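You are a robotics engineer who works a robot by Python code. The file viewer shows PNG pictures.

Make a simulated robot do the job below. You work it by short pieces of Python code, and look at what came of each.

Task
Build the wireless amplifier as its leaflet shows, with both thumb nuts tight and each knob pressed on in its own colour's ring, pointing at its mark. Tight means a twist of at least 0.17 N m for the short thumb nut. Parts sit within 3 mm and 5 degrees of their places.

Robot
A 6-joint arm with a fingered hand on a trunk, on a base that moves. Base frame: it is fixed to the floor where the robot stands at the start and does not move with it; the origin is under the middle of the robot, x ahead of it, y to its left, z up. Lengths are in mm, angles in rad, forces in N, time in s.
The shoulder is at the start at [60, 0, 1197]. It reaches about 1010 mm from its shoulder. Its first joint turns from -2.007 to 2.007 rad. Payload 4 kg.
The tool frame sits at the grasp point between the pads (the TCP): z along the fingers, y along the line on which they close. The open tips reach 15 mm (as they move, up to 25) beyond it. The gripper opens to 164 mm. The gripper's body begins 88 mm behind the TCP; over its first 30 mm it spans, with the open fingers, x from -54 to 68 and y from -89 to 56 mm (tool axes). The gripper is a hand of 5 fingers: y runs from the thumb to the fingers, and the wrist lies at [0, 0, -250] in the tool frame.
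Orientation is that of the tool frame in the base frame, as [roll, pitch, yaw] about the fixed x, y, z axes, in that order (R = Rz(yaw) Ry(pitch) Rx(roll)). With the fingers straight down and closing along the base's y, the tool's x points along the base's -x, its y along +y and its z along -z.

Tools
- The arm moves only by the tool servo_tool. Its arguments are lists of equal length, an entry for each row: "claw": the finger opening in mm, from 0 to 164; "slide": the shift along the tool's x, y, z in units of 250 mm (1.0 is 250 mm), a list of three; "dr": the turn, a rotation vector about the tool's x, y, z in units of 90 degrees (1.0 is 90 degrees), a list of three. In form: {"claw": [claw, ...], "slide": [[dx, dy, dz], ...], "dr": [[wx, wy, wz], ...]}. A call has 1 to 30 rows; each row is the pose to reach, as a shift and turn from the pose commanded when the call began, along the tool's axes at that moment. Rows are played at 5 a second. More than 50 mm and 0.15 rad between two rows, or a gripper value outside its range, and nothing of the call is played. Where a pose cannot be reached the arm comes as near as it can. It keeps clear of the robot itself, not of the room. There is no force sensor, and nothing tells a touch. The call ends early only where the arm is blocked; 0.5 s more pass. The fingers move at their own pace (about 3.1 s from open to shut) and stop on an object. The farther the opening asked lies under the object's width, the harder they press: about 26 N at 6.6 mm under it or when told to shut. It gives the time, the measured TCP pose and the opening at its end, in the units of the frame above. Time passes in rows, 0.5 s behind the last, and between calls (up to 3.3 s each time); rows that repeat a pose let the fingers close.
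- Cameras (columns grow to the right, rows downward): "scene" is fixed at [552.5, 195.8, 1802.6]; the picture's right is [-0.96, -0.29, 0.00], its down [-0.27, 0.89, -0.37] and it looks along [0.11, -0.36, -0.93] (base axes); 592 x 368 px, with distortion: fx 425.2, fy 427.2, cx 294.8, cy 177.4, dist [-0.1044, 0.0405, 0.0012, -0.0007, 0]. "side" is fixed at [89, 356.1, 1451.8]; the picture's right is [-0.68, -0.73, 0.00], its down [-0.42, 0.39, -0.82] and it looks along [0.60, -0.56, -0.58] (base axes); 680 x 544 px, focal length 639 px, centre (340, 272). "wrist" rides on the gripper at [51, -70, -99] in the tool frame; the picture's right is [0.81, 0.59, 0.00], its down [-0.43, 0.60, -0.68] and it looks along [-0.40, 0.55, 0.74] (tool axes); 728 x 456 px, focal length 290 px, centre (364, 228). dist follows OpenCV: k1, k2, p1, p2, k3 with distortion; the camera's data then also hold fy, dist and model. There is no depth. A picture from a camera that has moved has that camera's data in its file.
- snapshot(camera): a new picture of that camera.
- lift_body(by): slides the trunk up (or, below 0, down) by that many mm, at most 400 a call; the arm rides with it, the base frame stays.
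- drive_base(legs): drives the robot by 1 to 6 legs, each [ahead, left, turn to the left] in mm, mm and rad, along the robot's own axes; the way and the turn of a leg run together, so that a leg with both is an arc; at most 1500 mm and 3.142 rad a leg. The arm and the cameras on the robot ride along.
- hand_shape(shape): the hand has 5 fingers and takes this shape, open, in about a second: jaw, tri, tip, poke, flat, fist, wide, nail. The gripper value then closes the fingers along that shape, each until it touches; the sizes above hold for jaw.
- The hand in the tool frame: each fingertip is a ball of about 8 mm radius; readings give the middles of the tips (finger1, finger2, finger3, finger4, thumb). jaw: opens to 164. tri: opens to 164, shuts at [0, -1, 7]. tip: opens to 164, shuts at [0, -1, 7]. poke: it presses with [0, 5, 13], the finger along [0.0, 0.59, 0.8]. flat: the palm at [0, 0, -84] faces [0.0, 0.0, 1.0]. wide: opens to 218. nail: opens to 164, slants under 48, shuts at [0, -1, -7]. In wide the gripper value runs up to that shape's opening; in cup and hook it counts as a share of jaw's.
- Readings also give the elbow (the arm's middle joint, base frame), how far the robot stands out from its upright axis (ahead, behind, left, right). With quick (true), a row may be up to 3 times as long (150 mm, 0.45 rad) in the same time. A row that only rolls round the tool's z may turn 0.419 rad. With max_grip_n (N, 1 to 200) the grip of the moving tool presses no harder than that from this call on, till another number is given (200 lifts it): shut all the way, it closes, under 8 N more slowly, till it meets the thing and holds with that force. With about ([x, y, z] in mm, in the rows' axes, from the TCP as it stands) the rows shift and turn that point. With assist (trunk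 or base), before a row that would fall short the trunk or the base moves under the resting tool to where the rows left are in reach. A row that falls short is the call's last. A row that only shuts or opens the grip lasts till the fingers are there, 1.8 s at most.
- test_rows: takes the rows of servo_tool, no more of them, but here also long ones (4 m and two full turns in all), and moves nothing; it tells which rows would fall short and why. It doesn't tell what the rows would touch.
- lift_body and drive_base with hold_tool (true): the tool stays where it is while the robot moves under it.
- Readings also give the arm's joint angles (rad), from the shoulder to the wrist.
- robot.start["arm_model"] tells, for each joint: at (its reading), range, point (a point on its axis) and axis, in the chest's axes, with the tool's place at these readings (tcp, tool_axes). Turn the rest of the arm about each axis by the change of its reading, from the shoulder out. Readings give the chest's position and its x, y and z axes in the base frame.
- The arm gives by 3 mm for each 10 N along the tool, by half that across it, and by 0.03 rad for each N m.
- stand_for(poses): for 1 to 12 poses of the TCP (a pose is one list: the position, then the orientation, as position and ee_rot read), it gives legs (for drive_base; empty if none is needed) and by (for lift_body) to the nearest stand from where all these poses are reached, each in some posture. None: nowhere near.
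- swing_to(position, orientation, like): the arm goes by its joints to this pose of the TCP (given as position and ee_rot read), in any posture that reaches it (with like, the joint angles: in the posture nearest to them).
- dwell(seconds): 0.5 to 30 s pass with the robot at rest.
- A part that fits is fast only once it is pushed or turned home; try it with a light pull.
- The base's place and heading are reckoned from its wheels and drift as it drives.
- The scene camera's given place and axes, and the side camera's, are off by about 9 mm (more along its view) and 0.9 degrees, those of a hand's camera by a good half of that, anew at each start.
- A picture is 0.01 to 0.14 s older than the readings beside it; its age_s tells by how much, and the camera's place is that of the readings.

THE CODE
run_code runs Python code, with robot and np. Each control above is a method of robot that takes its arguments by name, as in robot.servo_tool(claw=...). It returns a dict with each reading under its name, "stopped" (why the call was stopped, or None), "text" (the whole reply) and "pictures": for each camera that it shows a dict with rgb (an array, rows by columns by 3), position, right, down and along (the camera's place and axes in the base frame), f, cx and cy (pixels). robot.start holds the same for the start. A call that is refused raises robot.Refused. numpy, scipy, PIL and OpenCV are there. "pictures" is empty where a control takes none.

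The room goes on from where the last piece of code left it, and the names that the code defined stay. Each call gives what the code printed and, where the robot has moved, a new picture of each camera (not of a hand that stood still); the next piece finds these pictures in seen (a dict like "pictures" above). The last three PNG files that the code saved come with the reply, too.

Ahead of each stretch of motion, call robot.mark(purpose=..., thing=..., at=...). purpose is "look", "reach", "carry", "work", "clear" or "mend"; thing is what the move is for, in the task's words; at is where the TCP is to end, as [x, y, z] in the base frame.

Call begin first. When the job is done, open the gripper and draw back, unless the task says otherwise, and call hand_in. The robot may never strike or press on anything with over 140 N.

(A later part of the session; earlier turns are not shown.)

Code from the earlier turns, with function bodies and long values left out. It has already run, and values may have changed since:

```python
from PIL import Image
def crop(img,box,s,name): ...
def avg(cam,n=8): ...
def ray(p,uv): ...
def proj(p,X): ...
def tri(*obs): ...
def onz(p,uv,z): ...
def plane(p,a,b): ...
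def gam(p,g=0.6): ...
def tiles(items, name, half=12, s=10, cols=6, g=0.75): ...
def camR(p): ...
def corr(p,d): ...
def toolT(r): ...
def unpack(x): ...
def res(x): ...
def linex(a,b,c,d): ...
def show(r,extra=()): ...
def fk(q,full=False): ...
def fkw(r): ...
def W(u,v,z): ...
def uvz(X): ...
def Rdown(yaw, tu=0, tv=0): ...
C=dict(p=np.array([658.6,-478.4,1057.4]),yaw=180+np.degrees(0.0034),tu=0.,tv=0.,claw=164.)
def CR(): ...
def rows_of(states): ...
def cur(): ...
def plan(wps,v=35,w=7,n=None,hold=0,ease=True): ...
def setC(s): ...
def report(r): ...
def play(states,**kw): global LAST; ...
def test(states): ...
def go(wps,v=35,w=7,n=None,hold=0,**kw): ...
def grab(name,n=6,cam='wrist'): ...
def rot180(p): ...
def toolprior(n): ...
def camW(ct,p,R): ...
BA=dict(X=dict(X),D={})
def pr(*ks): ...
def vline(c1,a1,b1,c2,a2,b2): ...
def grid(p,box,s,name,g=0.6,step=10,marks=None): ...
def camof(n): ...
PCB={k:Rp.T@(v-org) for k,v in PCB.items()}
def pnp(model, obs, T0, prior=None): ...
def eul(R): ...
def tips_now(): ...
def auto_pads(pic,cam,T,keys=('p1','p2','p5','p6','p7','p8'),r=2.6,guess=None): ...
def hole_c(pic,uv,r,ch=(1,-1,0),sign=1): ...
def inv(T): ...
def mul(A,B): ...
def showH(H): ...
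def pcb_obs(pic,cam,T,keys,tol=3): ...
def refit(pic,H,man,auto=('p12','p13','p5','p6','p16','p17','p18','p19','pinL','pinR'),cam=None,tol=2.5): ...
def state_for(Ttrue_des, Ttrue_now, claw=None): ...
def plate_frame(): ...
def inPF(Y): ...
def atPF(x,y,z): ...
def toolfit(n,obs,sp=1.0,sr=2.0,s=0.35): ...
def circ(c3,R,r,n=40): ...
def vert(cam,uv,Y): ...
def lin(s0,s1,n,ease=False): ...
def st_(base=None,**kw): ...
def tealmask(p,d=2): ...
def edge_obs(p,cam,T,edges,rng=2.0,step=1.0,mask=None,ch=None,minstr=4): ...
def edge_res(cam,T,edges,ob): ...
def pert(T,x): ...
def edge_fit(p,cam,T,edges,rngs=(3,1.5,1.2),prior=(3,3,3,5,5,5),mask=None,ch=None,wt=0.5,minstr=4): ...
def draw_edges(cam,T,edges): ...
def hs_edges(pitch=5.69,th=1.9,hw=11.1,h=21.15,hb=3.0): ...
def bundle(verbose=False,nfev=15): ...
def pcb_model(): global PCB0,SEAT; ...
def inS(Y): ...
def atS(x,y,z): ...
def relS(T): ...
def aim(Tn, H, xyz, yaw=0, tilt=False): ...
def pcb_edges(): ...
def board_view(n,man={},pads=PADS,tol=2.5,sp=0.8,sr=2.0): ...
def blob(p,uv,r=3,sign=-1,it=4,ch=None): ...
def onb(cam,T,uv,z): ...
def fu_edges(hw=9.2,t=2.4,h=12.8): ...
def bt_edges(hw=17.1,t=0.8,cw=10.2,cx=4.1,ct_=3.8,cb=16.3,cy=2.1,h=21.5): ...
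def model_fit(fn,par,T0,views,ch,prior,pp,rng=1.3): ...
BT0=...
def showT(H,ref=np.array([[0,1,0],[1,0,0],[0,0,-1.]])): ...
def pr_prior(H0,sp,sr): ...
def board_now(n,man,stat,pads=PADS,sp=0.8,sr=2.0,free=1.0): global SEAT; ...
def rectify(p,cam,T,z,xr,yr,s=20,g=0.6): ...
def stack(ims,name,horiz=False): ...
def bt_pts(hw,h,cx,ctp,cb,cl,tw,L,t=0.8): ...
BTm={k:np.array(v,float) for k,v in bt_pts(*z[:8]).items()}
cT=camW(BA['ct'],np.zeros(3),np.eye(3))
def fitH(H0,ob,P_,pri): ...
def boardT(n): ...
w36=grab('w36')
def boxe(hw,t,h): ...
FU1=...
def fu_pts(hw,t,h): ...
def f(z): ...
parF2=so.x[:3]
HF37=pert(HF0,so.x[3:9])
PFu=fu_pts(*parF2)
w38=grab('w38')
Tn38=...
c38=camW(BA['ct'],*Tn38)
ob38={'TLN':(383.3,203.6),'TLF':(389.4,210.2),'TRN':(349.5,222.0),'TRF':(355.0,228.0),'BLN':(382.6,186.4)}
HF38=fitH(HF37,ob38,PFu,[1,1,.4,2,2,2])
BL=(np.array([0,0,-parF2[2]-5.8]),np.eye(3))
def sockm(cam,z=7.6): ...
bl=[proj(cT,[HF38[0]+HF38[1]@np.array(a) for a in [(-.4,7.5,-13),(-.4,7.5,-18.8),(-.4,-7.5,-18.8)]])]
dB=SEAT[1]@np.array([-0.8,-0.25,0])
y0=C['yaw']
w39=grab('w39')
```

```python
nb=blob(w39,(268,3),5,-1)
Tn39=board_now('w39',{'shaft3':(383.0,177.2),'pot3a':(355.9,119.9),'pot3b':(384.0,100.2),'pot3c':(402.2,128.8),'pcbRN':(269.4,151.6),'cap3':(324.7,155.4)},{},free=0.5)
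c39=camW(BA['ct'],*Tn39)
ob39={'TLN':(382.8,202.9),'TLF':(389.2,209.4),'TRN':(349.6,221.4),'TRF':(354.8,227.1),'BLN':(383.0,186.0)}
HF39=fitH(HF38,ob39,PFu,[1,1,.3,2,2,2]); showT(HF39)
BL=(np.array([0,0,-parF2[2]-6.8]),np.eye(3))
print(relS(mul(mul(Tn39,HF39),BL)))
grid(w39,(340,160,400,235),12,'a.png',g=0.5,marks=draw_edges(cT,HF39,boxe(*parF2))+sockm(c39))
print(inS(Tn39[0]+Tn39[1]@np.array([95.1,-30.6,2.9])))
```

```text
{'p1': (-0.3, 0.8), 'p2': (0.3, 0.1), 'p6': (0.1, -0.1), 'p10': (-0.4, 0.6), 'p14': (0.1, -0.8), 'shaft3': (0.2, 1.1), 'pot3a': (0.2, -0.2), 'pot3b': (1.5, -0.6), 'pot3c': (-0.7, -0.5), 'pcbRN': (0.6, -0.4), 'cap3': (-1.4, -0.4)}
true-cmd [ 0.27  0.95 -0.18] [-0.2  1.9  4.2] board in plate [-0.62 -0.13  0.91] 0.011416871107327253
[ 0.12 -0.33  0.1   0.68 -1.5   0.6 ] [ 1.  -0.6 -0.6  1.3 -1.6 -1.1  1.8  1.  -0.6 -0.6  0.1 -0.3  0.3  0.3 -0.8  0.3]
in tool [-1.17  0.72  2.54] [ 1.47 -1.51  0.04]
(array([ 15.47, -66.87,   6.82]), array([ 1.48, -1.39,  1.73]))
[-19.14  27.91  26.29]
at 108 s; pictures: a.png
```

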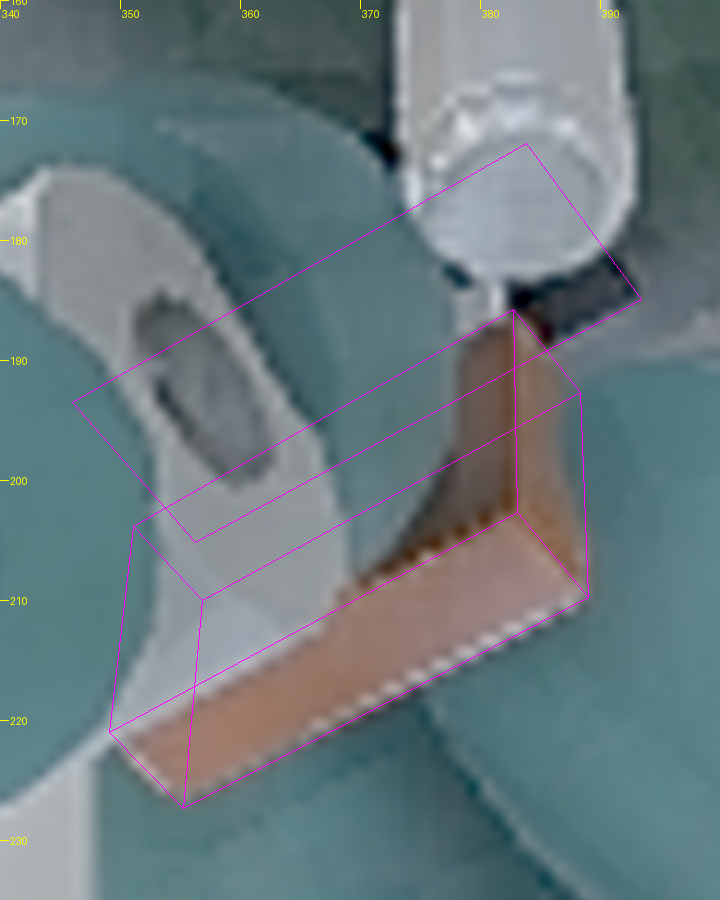

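```python
stack([rectify(w39,c39,SEAT,7.6,(8,22),(-68,-50),s=36,g=0.5),rectify(w38,c38,SEAT,7.6,(8,22),(-68,-50),s=36,g=0.5)],'a.png')
grid(w39,(372,175,398,195),36,'b.png',g=0.6,step=5)
for cam,uv,Tn,H in[(c38,(380.3,182.0),Tn38,HF38),(c39,(381.3,182.9),Tn39,HF39)]:
    for L in (5.8,6.8,7.8):
        z=mul(Tn,H)[0][2]-parF2[2]-L; Y=onz(cam,uv,z); print(L,inS(Y), mul(Tn,H)[1].T@(Y-mul(Tn,H)[0]))
```

```text
5.8 [ 13.99 -58.67  13.75] [ -1.49   7.75 -18.88]
6.8 [ 14.57 -58.98  12.75] [ -0.91   7.41 -19.87]
7.8 [ 15.16 -59.3   11.75] [ -0.34   7.06 -20.87]
5.8 [ 14.41 -59.42   7.81] [ -0.81   7.5  -18.94]
6.8 [ 15.   -59.74   6.81] [ -0.26   7.14 -19.95]
7.8 [ 15.59 -60.06   5.81] [  0.3    6.77 -20.95]
at 108 s; pictures: a.png, b.png
```

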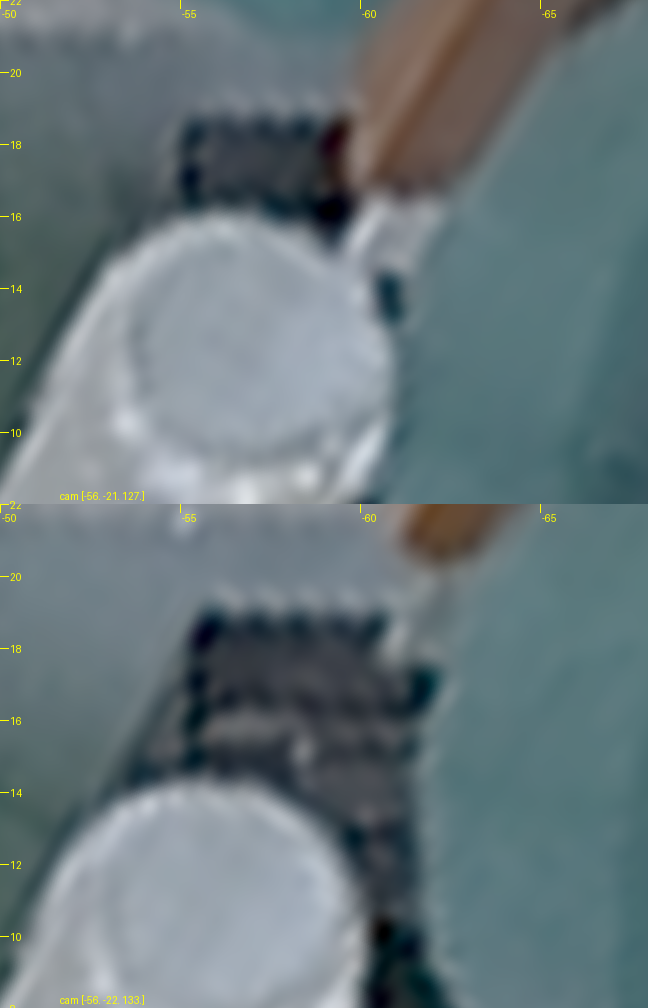

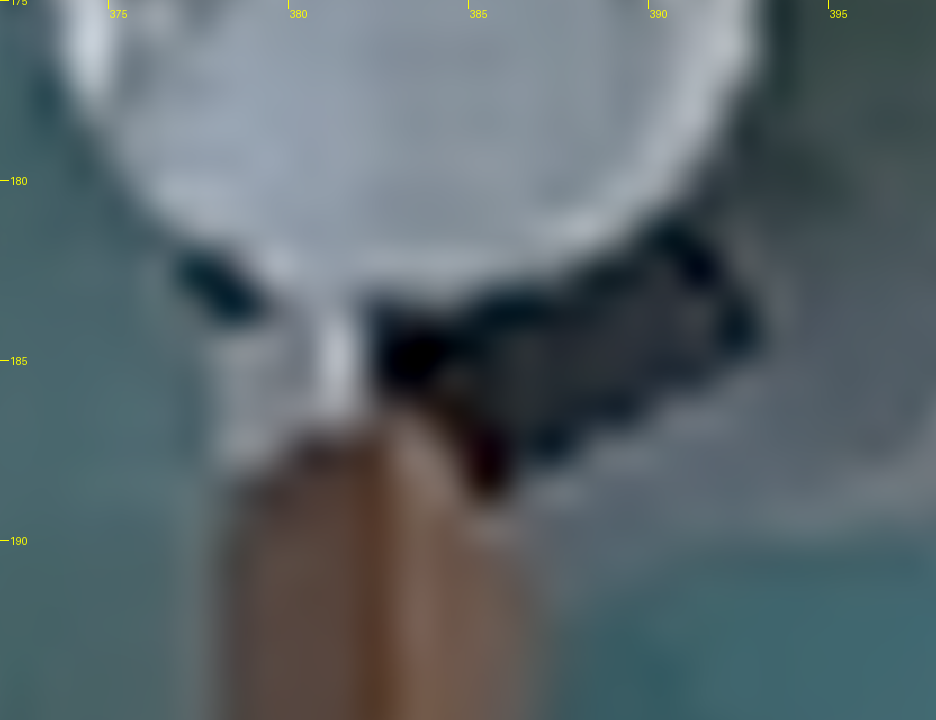

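```python
dB=SEAT[1]@np.array([-0.8,0.4,0])
robot.mark(purpose='work',thing='fuse',at=(C['p']+dB+[0,0,-5]).tolist())
y0=C['yaw']
play([st_(d=dB,yaw=y0-0.4),st_(d=dB+[0,0,-1.2],yaw=y0-0.4),st_(d=dB+[0,0,-3],yaw=y0-0.4),st_(d=dB+[0,0,-5],yaw=y0-0.4)])
w40=grab('w40')
grid(w40,(340,150,410,235),10,'a.png',g=0.5)
grid(w40,(260,85,410,165),7,'c.png',g=0.7)
```

```text
t108.9 stop=None cmd uvz [ 612.5  -348.08  834.81] yaw 99.8 read-cmd [-0.36  0.91  1.89] [0.7 1.7 0.9] fk-cmd [-1.22  2.37  3.11] [-0.2  1.7  2. ] w 1.4
   q [0.19, 0.689, 0.0, 2.337, 0.002, 0.117, -0.361] chest [261.0, -194.3, 1237.2] tips [[95.1, -30.6, 2.9], [5.9, 6.5, 7.7], [-6.2, 7.2, 6.7], [-88.9, -29.2, 4.4], [0.8, -9.2, 6.7]]
at 109 s; pictures: scene, wrist, side, a.png, c.png
```

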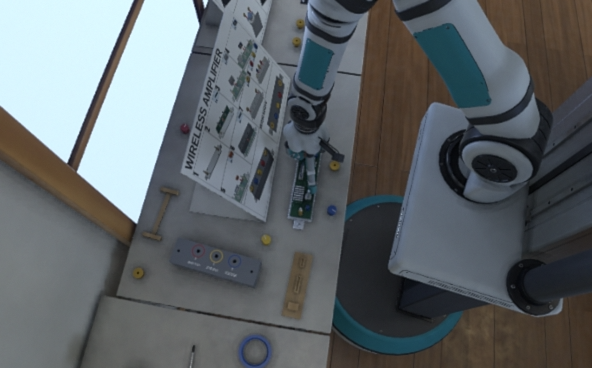

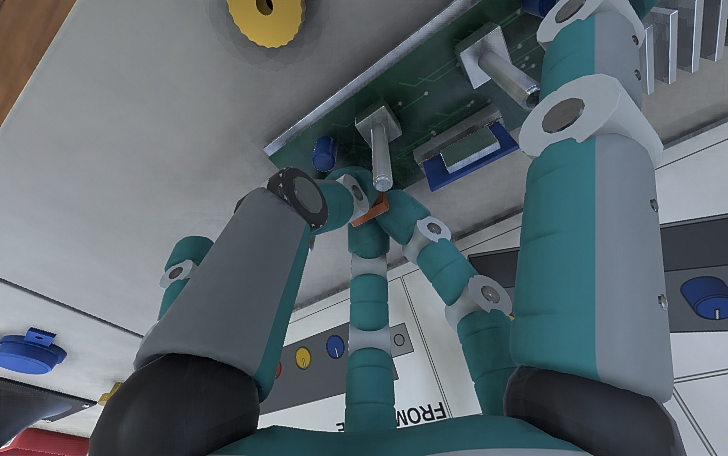

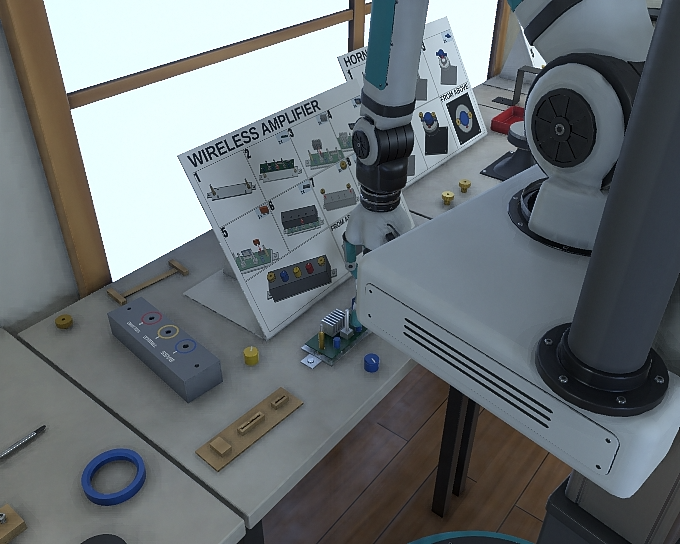

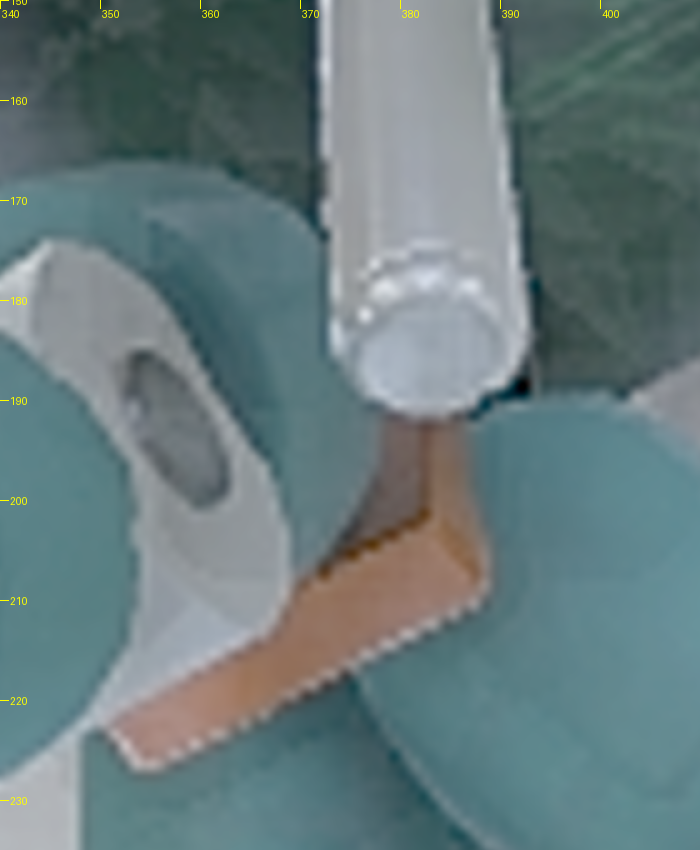

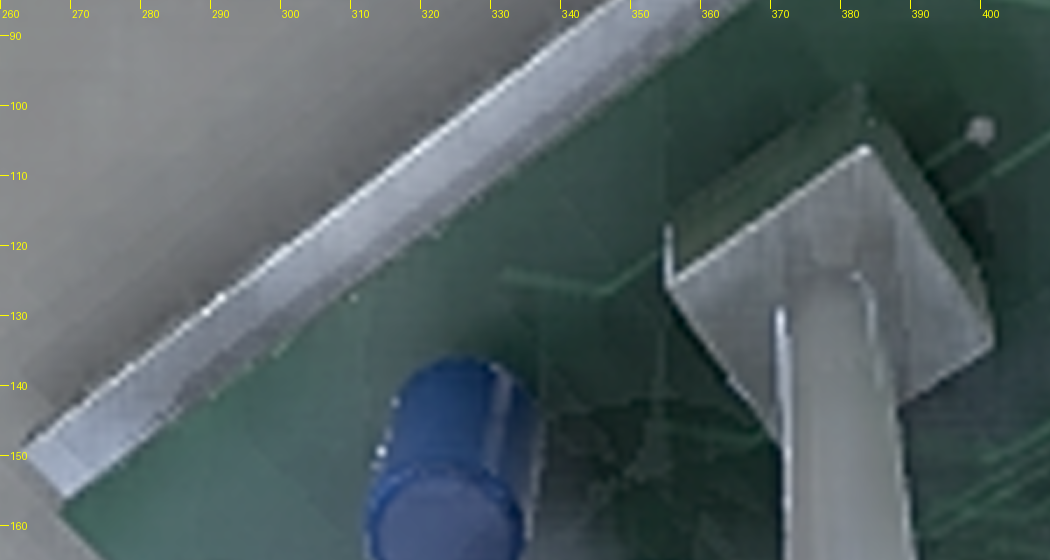

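```python
nb=blob(w40,(264.5,6),5,-1); print(nb)
Tn40=board_now('w40',{'shaft3':(383.0,185.6),'pot3a':(355.4,125.6),'pot3b':(383.5,105.6),'pot3c':(402.2,134.3),'pcbRN':(268.5,157.4)},{},free=0.5)
c40=camW(BA['ct'],*Tn40)
ob40={'TLN':(383.0,202.5),'TLF':(389.2,209.6),'TRN':(350.0,222.0),'TRF':(354.8,227.5)}
HF40=fitH(HF39,ob40,PFu,[1,1,.3,2,2,2]); showT(HF40)
BL=(np.array([0,0,-parF2[2]-6.0]),np.eye(3))
print(relS(mul(mul(Tn40,HF40),BL)),relS(mul(Tn40,HF40)))
print(inS(Tn40[0]+Tn40[1]@np.array([95.1,-30.6,2.9])))
```

```text
(nan, nan)
{'p1': (0.3, 0.8), 'p2': (-0.4, 0.1), 'p7': (0.2, -0.1), 'p10': (-0.3, 0.1), 'shaft3': (-0.3, 0.5), 'pot3a': (-0.3, -0.4), 'pot3b': (1.7, -0.9), 'pot3c': (-0.2, -1.4), 'pcbRN': (0.0, 0.2)}
true-cmd [0.1  0.93 1.54] [0.3 1.8 1.1] board in plate [-0.78 -0.11  0.91] 0.008619800436636349
[-0.03  0.14  0.05 -1.28  1.07  0.18] [ 0.5  0.4 -0.3 -0.2 -2.5 -1.3  2.3  1.  -0.   0.1  0.2 -0.6  0.5  0.1]
in tool [-1.2   0.86  2.59] [ 0.18 -0.45  0.23]
(array([ 14.43, -66.97,   4.28]), array([ 0.22, -0.34,  1.34])) (array([ 14.32, -67.05,  23.23]), array([ 0.22, -0.34,  1.34]))
[-19.    28.62  23.05]
at 109 s; pictures: none, as the robot has not moved
```

```python
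robot.mark(purpose='work',thing='fuse',at=(C['p']+[0,0,-8]).tolist())
dB=SEAT[1]@np.array([0,0.2,0])
play([st_(d=dB+[0,0,-1.8]),st_(d=dB+[0,0,-3.6]),st_(d=dB+[0,0,-5.5])])
w41=grab('w41')
play([st_(d=[0,0,-1.3]),st_(d=[0,0,-2.5])])
w42=grab('w42')
grid(w41,(340,90,410,235),6,'a.png',g=0.5);grid(w42,(340,90,410,235),6,'b.png',g=0.5)
stack([Image.open('a.png'),Image.open('b.png')],'a.png',True)
grid(w42,(440,0,728,230),4,'b.png',g=0.6)
```

```text
t109.8 stop=None cmd uvz [ 612.5  -347.88  829.31] yaw 99.8 read-cmd [0.89 0.23 7.09] [-2.5 -3.1  2.9] fk-cmd [-0.12 -0.72  6.98] [-1.6 -3.6  3. ] w 2.5
   q [0.188, 0.693, 0.0, 2.335, -0.002, 0.11, -0.356] chest [260.8, -197.3, 1236.6] tips [[96.5, -31.3, 2.6], [5.7, 6.9, 6.4], [-6.2, 7.2, 6.7], [-88.9, -29.2, 4.4], [0.4, -9.3, 6.5]]
t110.3 stop=None cmd uvz [ 612.5  -347.88  826.81] yaw 99.8 read-cmd [1.58 1.55 8.59] [-0.5 -2.7  2.9] fk-cmd [-0.33 -0.96  8.77] [-0.4 -2.2  3.1] w 3.1
   q [0.19, 0.696, 0.0, 2.332, 0.007, 0.112, -0.367] chest [260.3, -197.1, 1236.5] tips [[95.7, -31.1, 2.2], [5.7, 6.9, 6.4], [-5.8, 5.7, 6.0], [-88.9, -29.2, 4.4], [0.2, -8.9, 6.1]]
at 110 s; pictures: scene, wrist, side, a.png, b.png
```

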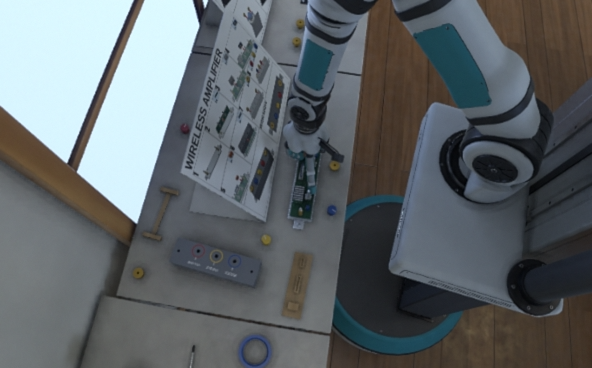

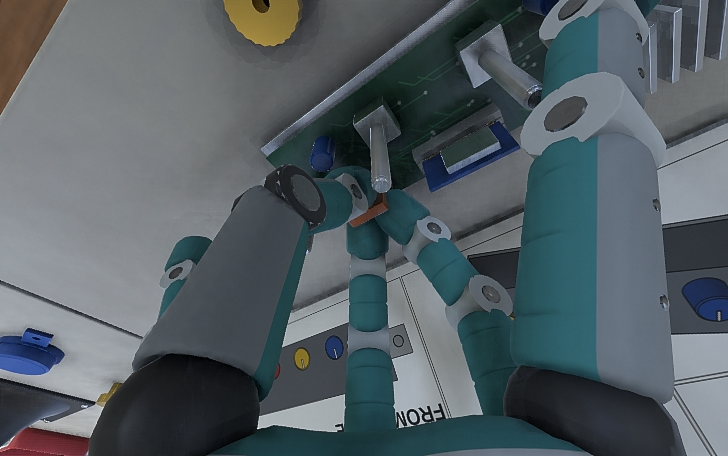

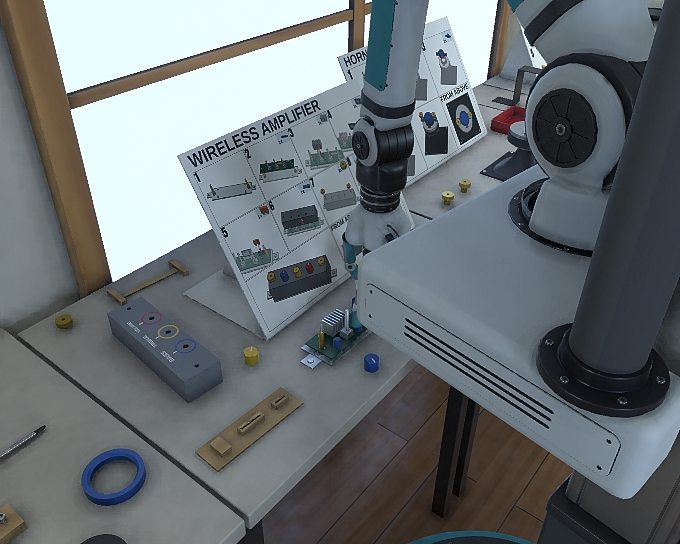

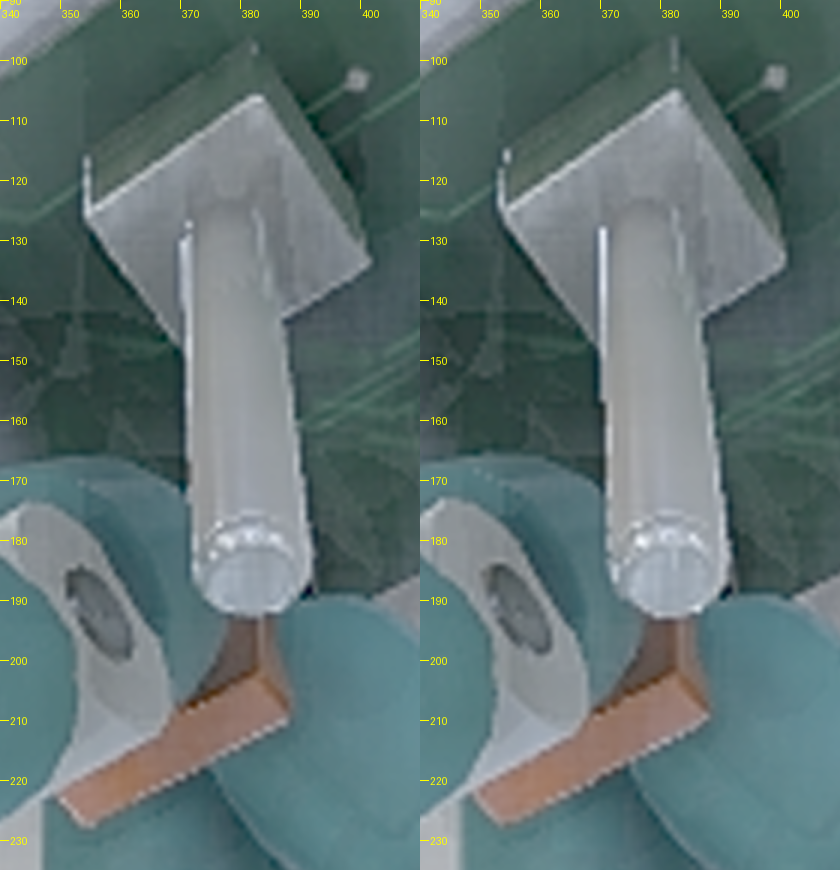

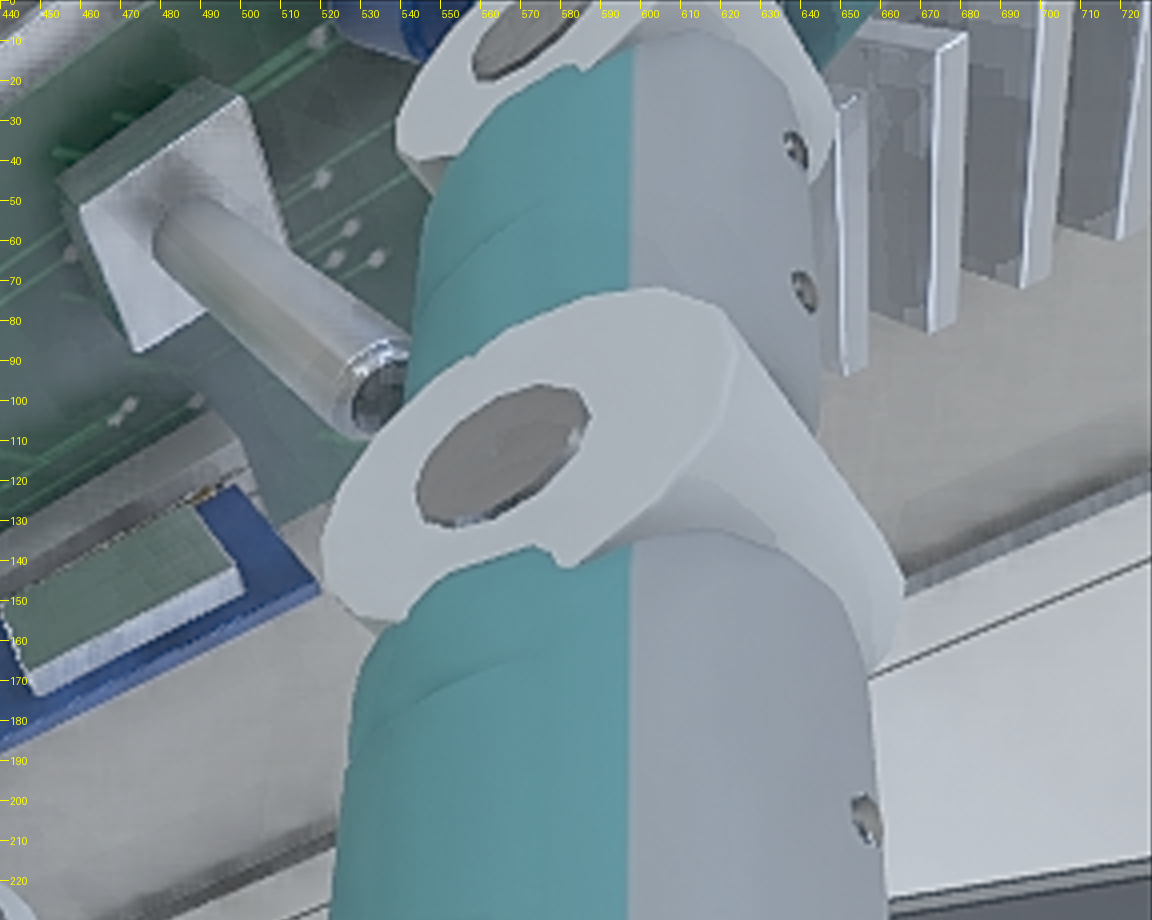

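```python
print('BT0',uvz(BT0[0]),'BTm',uvz(BTm[0]),'FU',uvz(FU1[0]))
grid(w38,(400,90,520,185),9,'a.png',g=0.6)
grid(w42,(260,85,410,200),7,'c.png',g=0.7)
grid(w36,(405,75,515,160),10,'b.png',g=0.7)
```

```text
Traceback (most recent call last):
  File "code106", line 1, in <module>
    print('BT0',uvz(BT0[0]),'BTm',uvz(BTm[0]),'FU',uvz(FU1[0]))
                                      ~~~^^^
KeyError: 0
at 110 s; pictures: none, as the robot has not moved
```

```python
print('BT0',uvz(BT0[0]),'BTm',BTm,'FU',uvz(FU1[0]))
grid(w38,(400,90,520,185),9,'a.png',g=0.6)
grid(w42,(260,85,410,200),7,'c.png',g=0.7)
grid(w36,(405,75,515,160),10,'b.png',g=0.7)
```

```text
BT0 [574.54 -27.19 830.39] BTm {'TLF': array([ 0.8 , 16.96,  0.  ]), 'TRF': array([  0.8 , -16.96,   0.  ]), 'TRN': array([ -0.8 , -16.96,   0.  ]), 'BLN': array([ -0.8 ,  16.96, -20.79]), 'cLN': array([-3.63, 11.92, -3.71]), 'cLF': array([-0.8 , 11.92, -3.71]), 'cB': array([ -3.63,  11.92, -16.53]), 'tab': array([ -0.8 ,  15.13, -26.61]), 'BRN': array([ -0.8 , -16.96, -20.79])} FU [574.21 -79.14 823.38]
at 110 s; pictures: a.png, c.png, b.png
```

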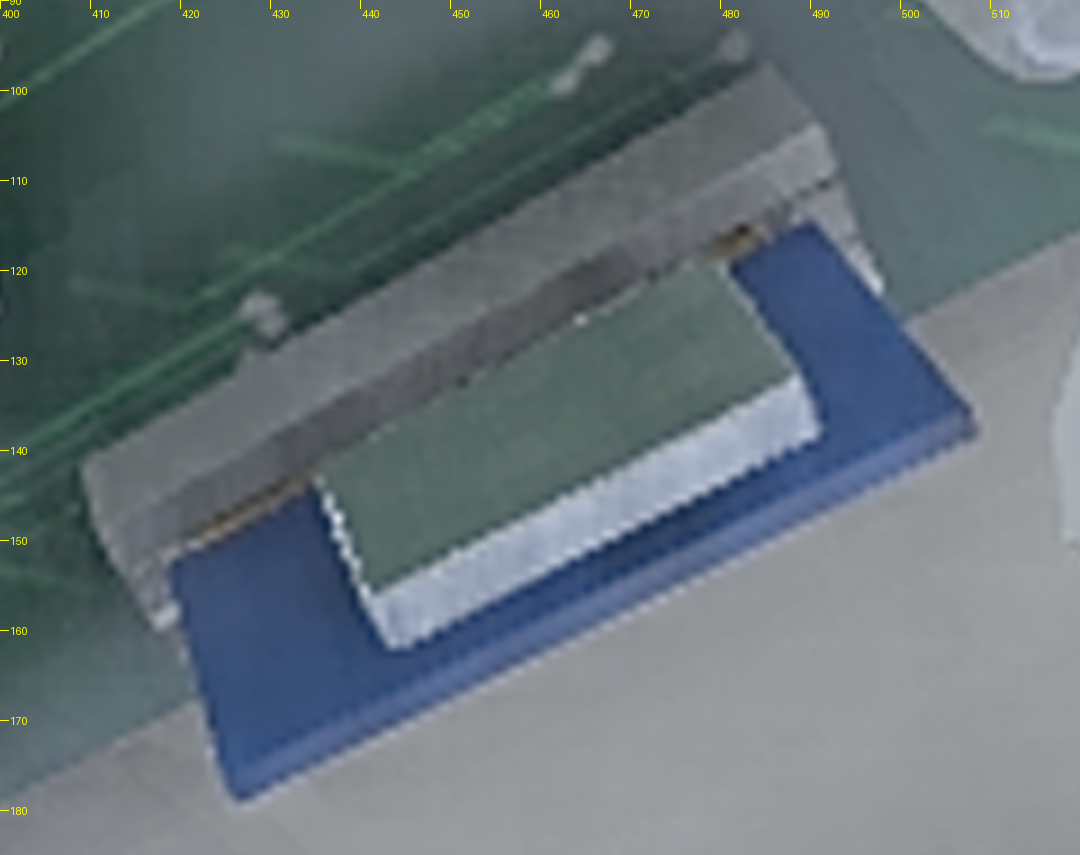

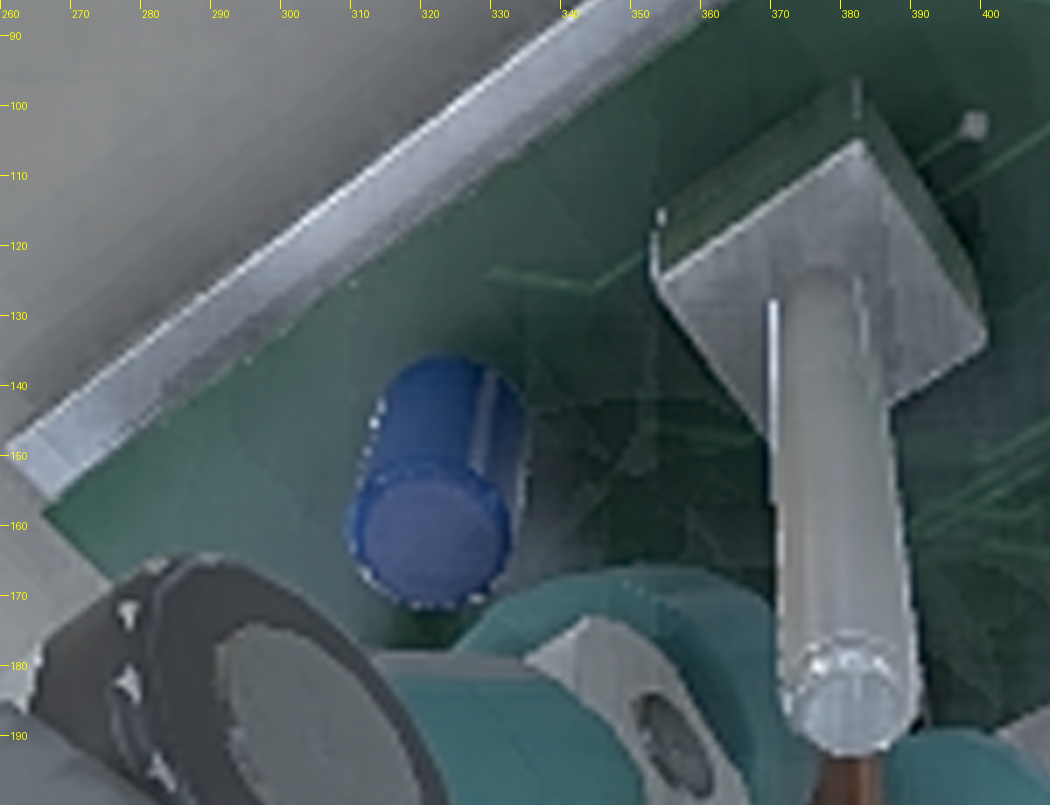

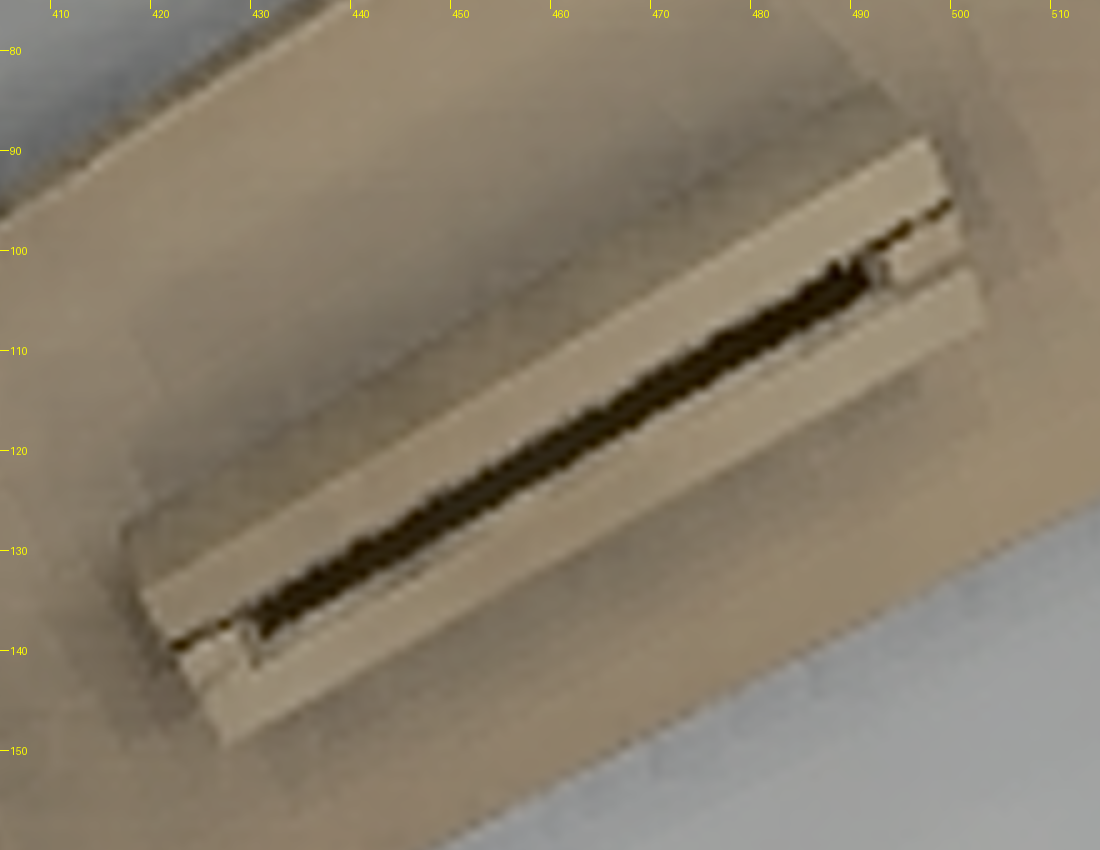

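```python
def onx(cam,uv,x):
    o=inS(cam['position']); d=inS(onz(cam,uv,800.))-o; return o+d*(x-o[0])/d[0]
S42=SEAT
Tn42=board_now('w42',{'shaft3':(381.2,186.2),'pot3a':(354.0,125.6),'pot3b':(382.6,104.7),'pot3c':(401.0,133.5),'pcbRN':(266.0,158.2),'cap3':(321.4,161.8)},{},free=0.5)
c42=camW(BA['ct'],*Tn42)
grid(w42,(340,190,400,235),16,'a.png',g=0.6)
for uv,x in [((388.5,209.3),16.8),((354.5,227.8),16.8),((382.5,201.8),12.1),((348.7,221.8),12.1)]: print('fuse',onx(c42,uv,x))
SEATk=SEAT; Tn38=board_now('w38',{'shaft2':(520.2,89.3),'shaft3':(380.5,167.7),'pot3a':(355.2,115.4),'pot3b':(382.6,96.2),'pot3c':(399.9,124.4),'pcbRN':(270.8,146.0),'cap3':(324.4,148.8)},{},free=0.5)
c38=camW(BA['ct'],*Tn38)
for uv,x in [((508.3,138.3),15.25),((426.5,179.5),15.25),((489.5,114.3),13.65),((418.5,152.5),13.65),((491,103.5),10),((484.5,96.5),10),((409,141.5),10)]: print('bt',onx(c38,uv,x))
SEAT=SEATk
print(relS(Tn42))
```

```text
{'p1': (-0.3, 1.1), 'p2': (-0.1, 0.7), 'p6': (0.3, -0.4), 'p7': (0.0, -0.2), 'p10': (-1.1, 0.5), 'p14': (0.6, -0.8), 'shaft3': (0.5, 1.5), 'pot3a': (-1.0, -1.3), 'pot3b': (0.6, -0.1), 'pot3c': (0.4, 0.3), 'pcbRN': (-0.1, -2.2), 'cap3': (0.2, -0.8)}
true-cmd [0.89 0.78 8.11] [ 0.3 -0.6  2.8] board in plate [-1.   -0.17  0.91] 0.04151449260884266
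fuse [ 16.8  -57.52  22.35]
fuse [ 16.8  -76.    22.92]
fuse [ 12.1  -57.64  21.9 ]
fuse [ 12.1  -75.81  23.22]
{'p1': (-0.1, 0.8), 'p2': (0.4, 0.3), 'p6': (0.3, 0.1), 'p7': (0.5, -0.2), 'p10': (-0.3, 0.2), 'p14': (0.2, -0.0), 'shaft2': (-2.0, -1.1), 'shaft3': (0.6, 3.0), 'pot3a': (0.1, -1.1), 'pot3b': (0.8, -0.2), 'pot3c': (-1.5, -0.7), 'pcbRN': (0.4, -1.9), 'cap3': (-0.6, 0.7)}
true-cmd [-0.79  1.63 -0.84] [0.7 3.7 5.4] board in plate [-1.07 -0.17  0.91] -0.0031279313152321464
bt [15.25 -3.24 28.23]
bt [ 15.25 -37.13  27.79]
bt [13.65 -3.41  7.77]
bt [ 13.65 -36.94   6.74]
bt [10.   -1.34  6.84]
bt [10.   -1.41 -1.97]
bt [ 10.   -39.13  -0.96]
(array([ 14.41, -65.78,  24.4 ]), array([179.97,  -0.02,  91.18]))
at 110 s; pictures: a.png
```

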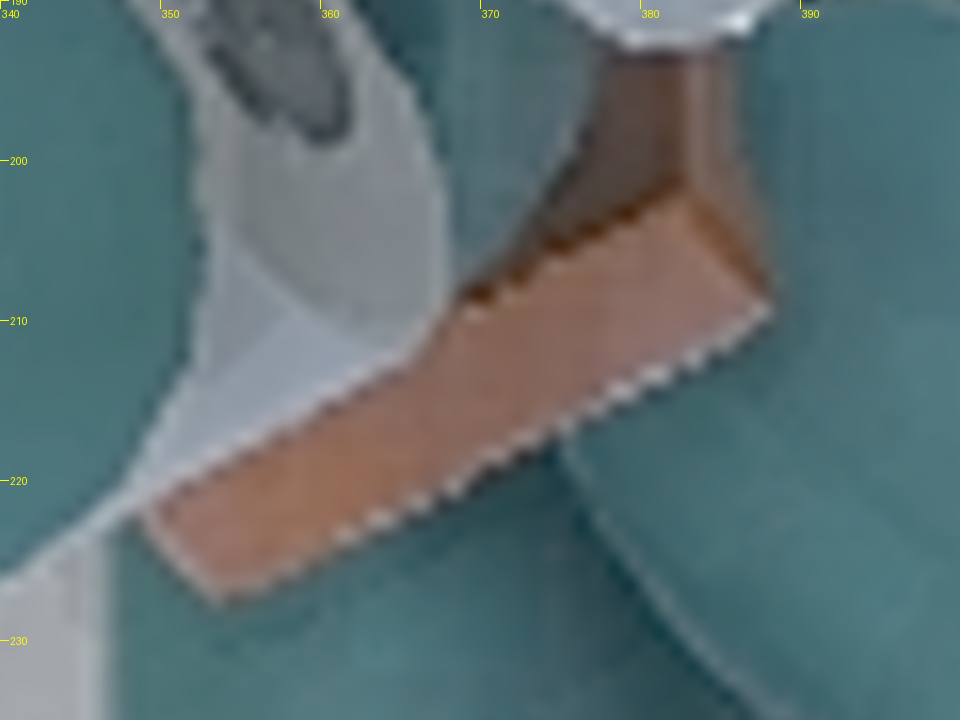

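```python
robot.mark(purpose='clear',thing='fuse',at=(C['p']+[0,0,24]).tolist())
y0=C['yaw']
play([st_(d=[0,0,4]),st_(d=[0,0,8]),st_(d=[0,0,9],claw=8,yaw=y0+1),st_(d=[0,0,9.5],claw=12,yaw=y0+3),st_(d=[0,0,11],claw=16,yaw=y0+4),st_(d=[-2,0,17],claw=20,yaw=y0+4),st_(d=[-5,-0.7,24],claw=22,yaw=y0+4)])
w43=grab('w43')
grid(w43,(330,130,430,240),8,'a.png',g=0.5)
grid(w43,(260,85,410,200),7,'c.png',g=0.7)
```

```text
t112.2 stop=None cmd uvz [ 607.45 -347.88  850.81] yaw 103.8 read-cmd [ 0.43  2.02 -1.11] [-1.6  2.3 -0.9] fk-cmd [-1.35  1.81 -0.55] [-1.5  3.1 -1.9] w 21.8
   q [0.194, 0.641, 0.0, 2.367, -0.01, 0.136, -0.419] chest [261.5, -194.7, 1236.1] tips [[105.2, -34.2, -3.9], [10.6, 15.4, 5.9], [-11.6, 14.8, 6.8], [-108.2, -35.5, -7.4], [-0.1, -19.5, 7.5]]
at 112 s; pictures: scene, wrist, side, a.png, c.png
```

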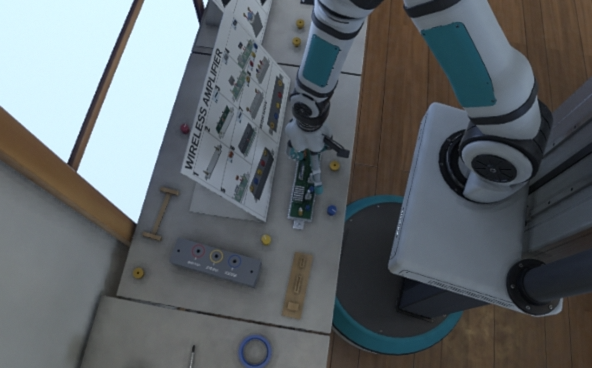

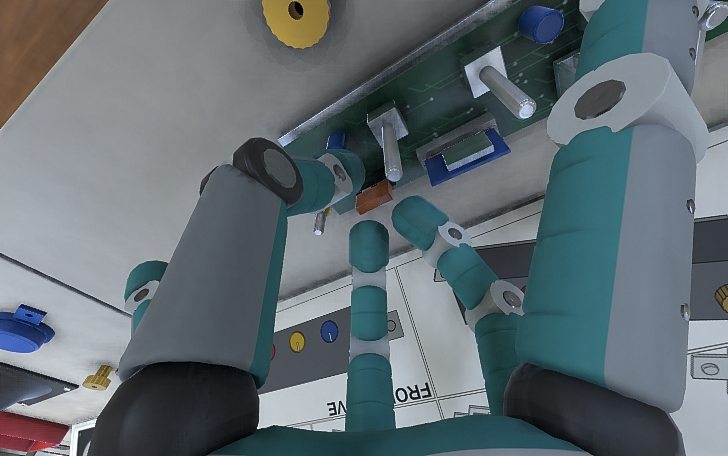

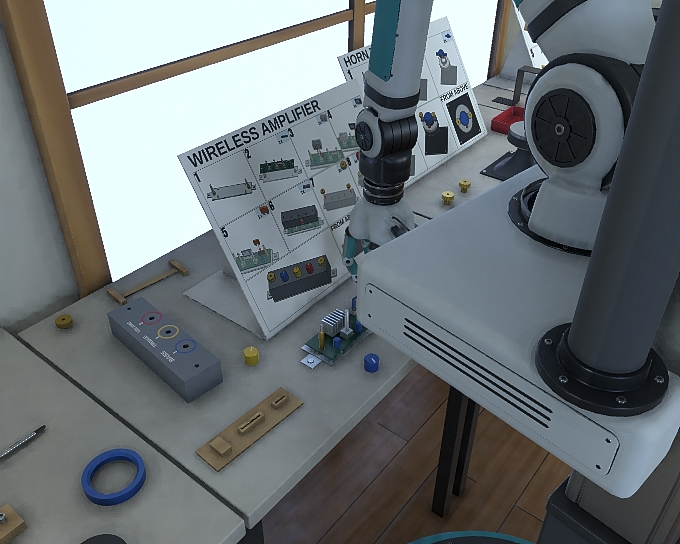

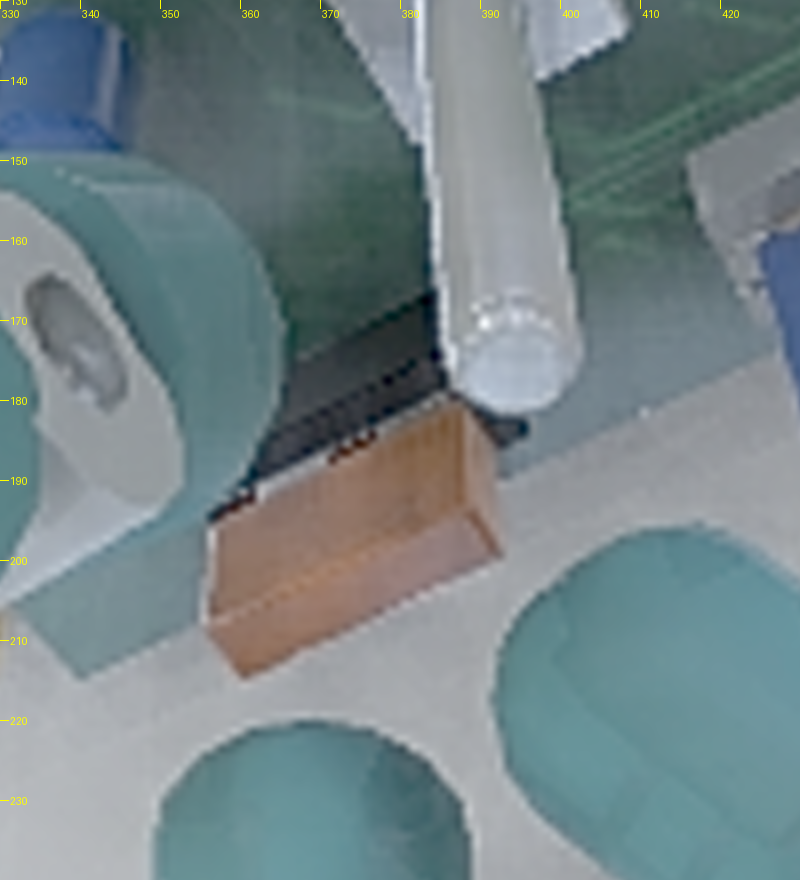

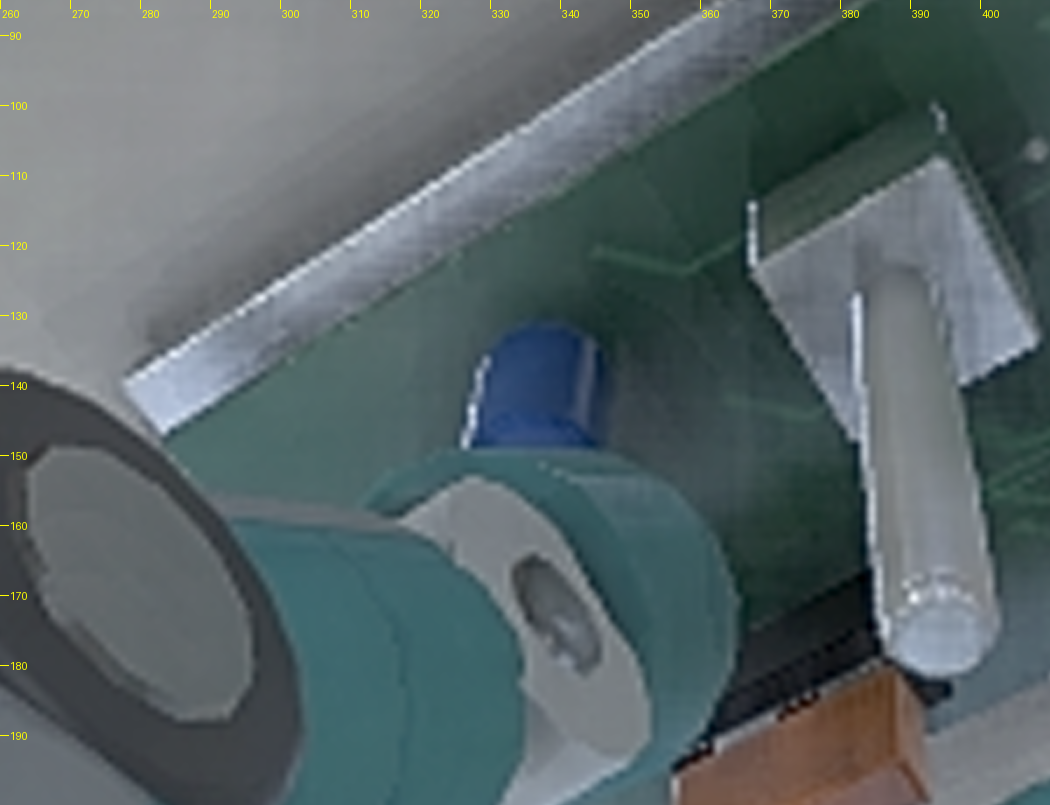

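```python
nb=blob(w43,(296,9),5,-1); print(nb)
Tn43=board_now('w43',{'shaft3':(394.0,176.0),'pot3a':(367.3,123.2),'pot3b':(394.4,106.8),'pot3c':(408.6,134.0),'pcbRF':(340.3,215.0)},{'nutA':nb} if np.isfinite(nb[0]) else {},free=1.0)
c43=camW(BA['ct'],*Tn43)
for uv,x in [((393,199.3),16.8),((360.3,215),16.8),((388.5,193.3),12.1),((355.3,208),12.1),((387.8,180),12.1),((356.3,195.3),12.1)]: print('fuse',onx(c43,uv,x))
rectify(w43,c43,SEAT,7.6,(4,28),(-84,-52),s=26,g=0.45).save('a.png')
print(relS(Tn43))
```

```text
(298.66, 8.01)
{'p1': (-0.7, 0.1), 'p5': (-0.3, 0.2), 'p6': (-0.0, 0.1), 'p7': (-0.2, 0.1), 'p10': (-0.2, 0.3), 'p11': (0.5, -0.5), 'p14': (-0.0, -0.3), 'shaft3': (-0.1, 1.2), 'pot3a': (1.1, -0.2), 'pot3b': (1.6, 0.3), 'pot3c': (0.1, -1.6), 'pcbRF': (-0.4, -0.3), 'nutA': (-0.2, 0.2)}
true-cmd [-0.47  0.19 -0.77] [-1.7  4.1 -0.6] board in plate [-0.73 -0.97  0.91] 0.015443772348137319
fuse [ 16.8  -57.36  21.65]
fuse [ 16.8  -76.3   22.16]
fuse [ 12.1  -57.43  22.18]
fuse [ 12.1  -76.42  21.37]
fuse [ 12.1  -57.1   10.79]
fuse [ 12.1  -76.14  10.64]
(array([  7.77, -65.49,  39.52]), array([-179.74,    0.04,   95.01]))
at 112 s; pictures: a.png
```

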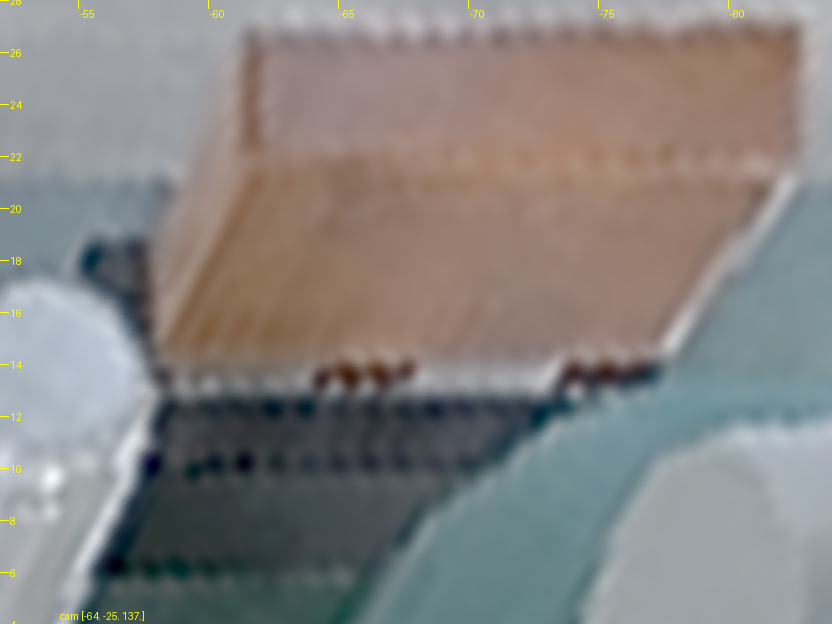

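```python
dB=SEAT[1]@np.array([1.4,-1.0,0])
robot.mark(purpose='work',thing='fuse',at=(C['p']+dB+[0,0,-8]).tolist())
play([st_(d=dB*.5+[0,0,3],claw=14),st_(d=dB+[0,0,4.5],claw=6),st_(d=dB+[0,0,4],claw=0),st_(d=dB+[0,0,1.5],claw=0),st_(d=dB+[0,0,-1],claw=0),st_(d=dB+[0,0,-3.5],claw=0),st_(d=dB+[0,0,-6],claw=0),st_(d=dB+[0,0,-8],claw=0)])
w44=grab('w44')
grid(w44,(330,130,430,240),8,'a.png',g=0.5)
```

```text
t114.8 stop=None cmd uvz [ 608.86 -348.86  842.81] yaw 103.8 read-cmd [2.28 0.32 6.49] [-3.5 -2.5  0.1] fk-cmd [2.46 0.61 7.37] [-3.4 -6.3  0.2] w 0.3
   q [0.194, 0.646, 0.0, 2.358, -0.009, 0.131, -0.422] chest [261.7, -195.1, 1236.6] tips [[96.6, -31.7, 2.2], [7.0, 3.6, 7.2], [-6.3, 3.8, 8.0], [-91.7, -29.5, 4.4], [0.8, -5.7, 7.3]]
at 115 s; pictures: scene, wrist, side, a.png
```

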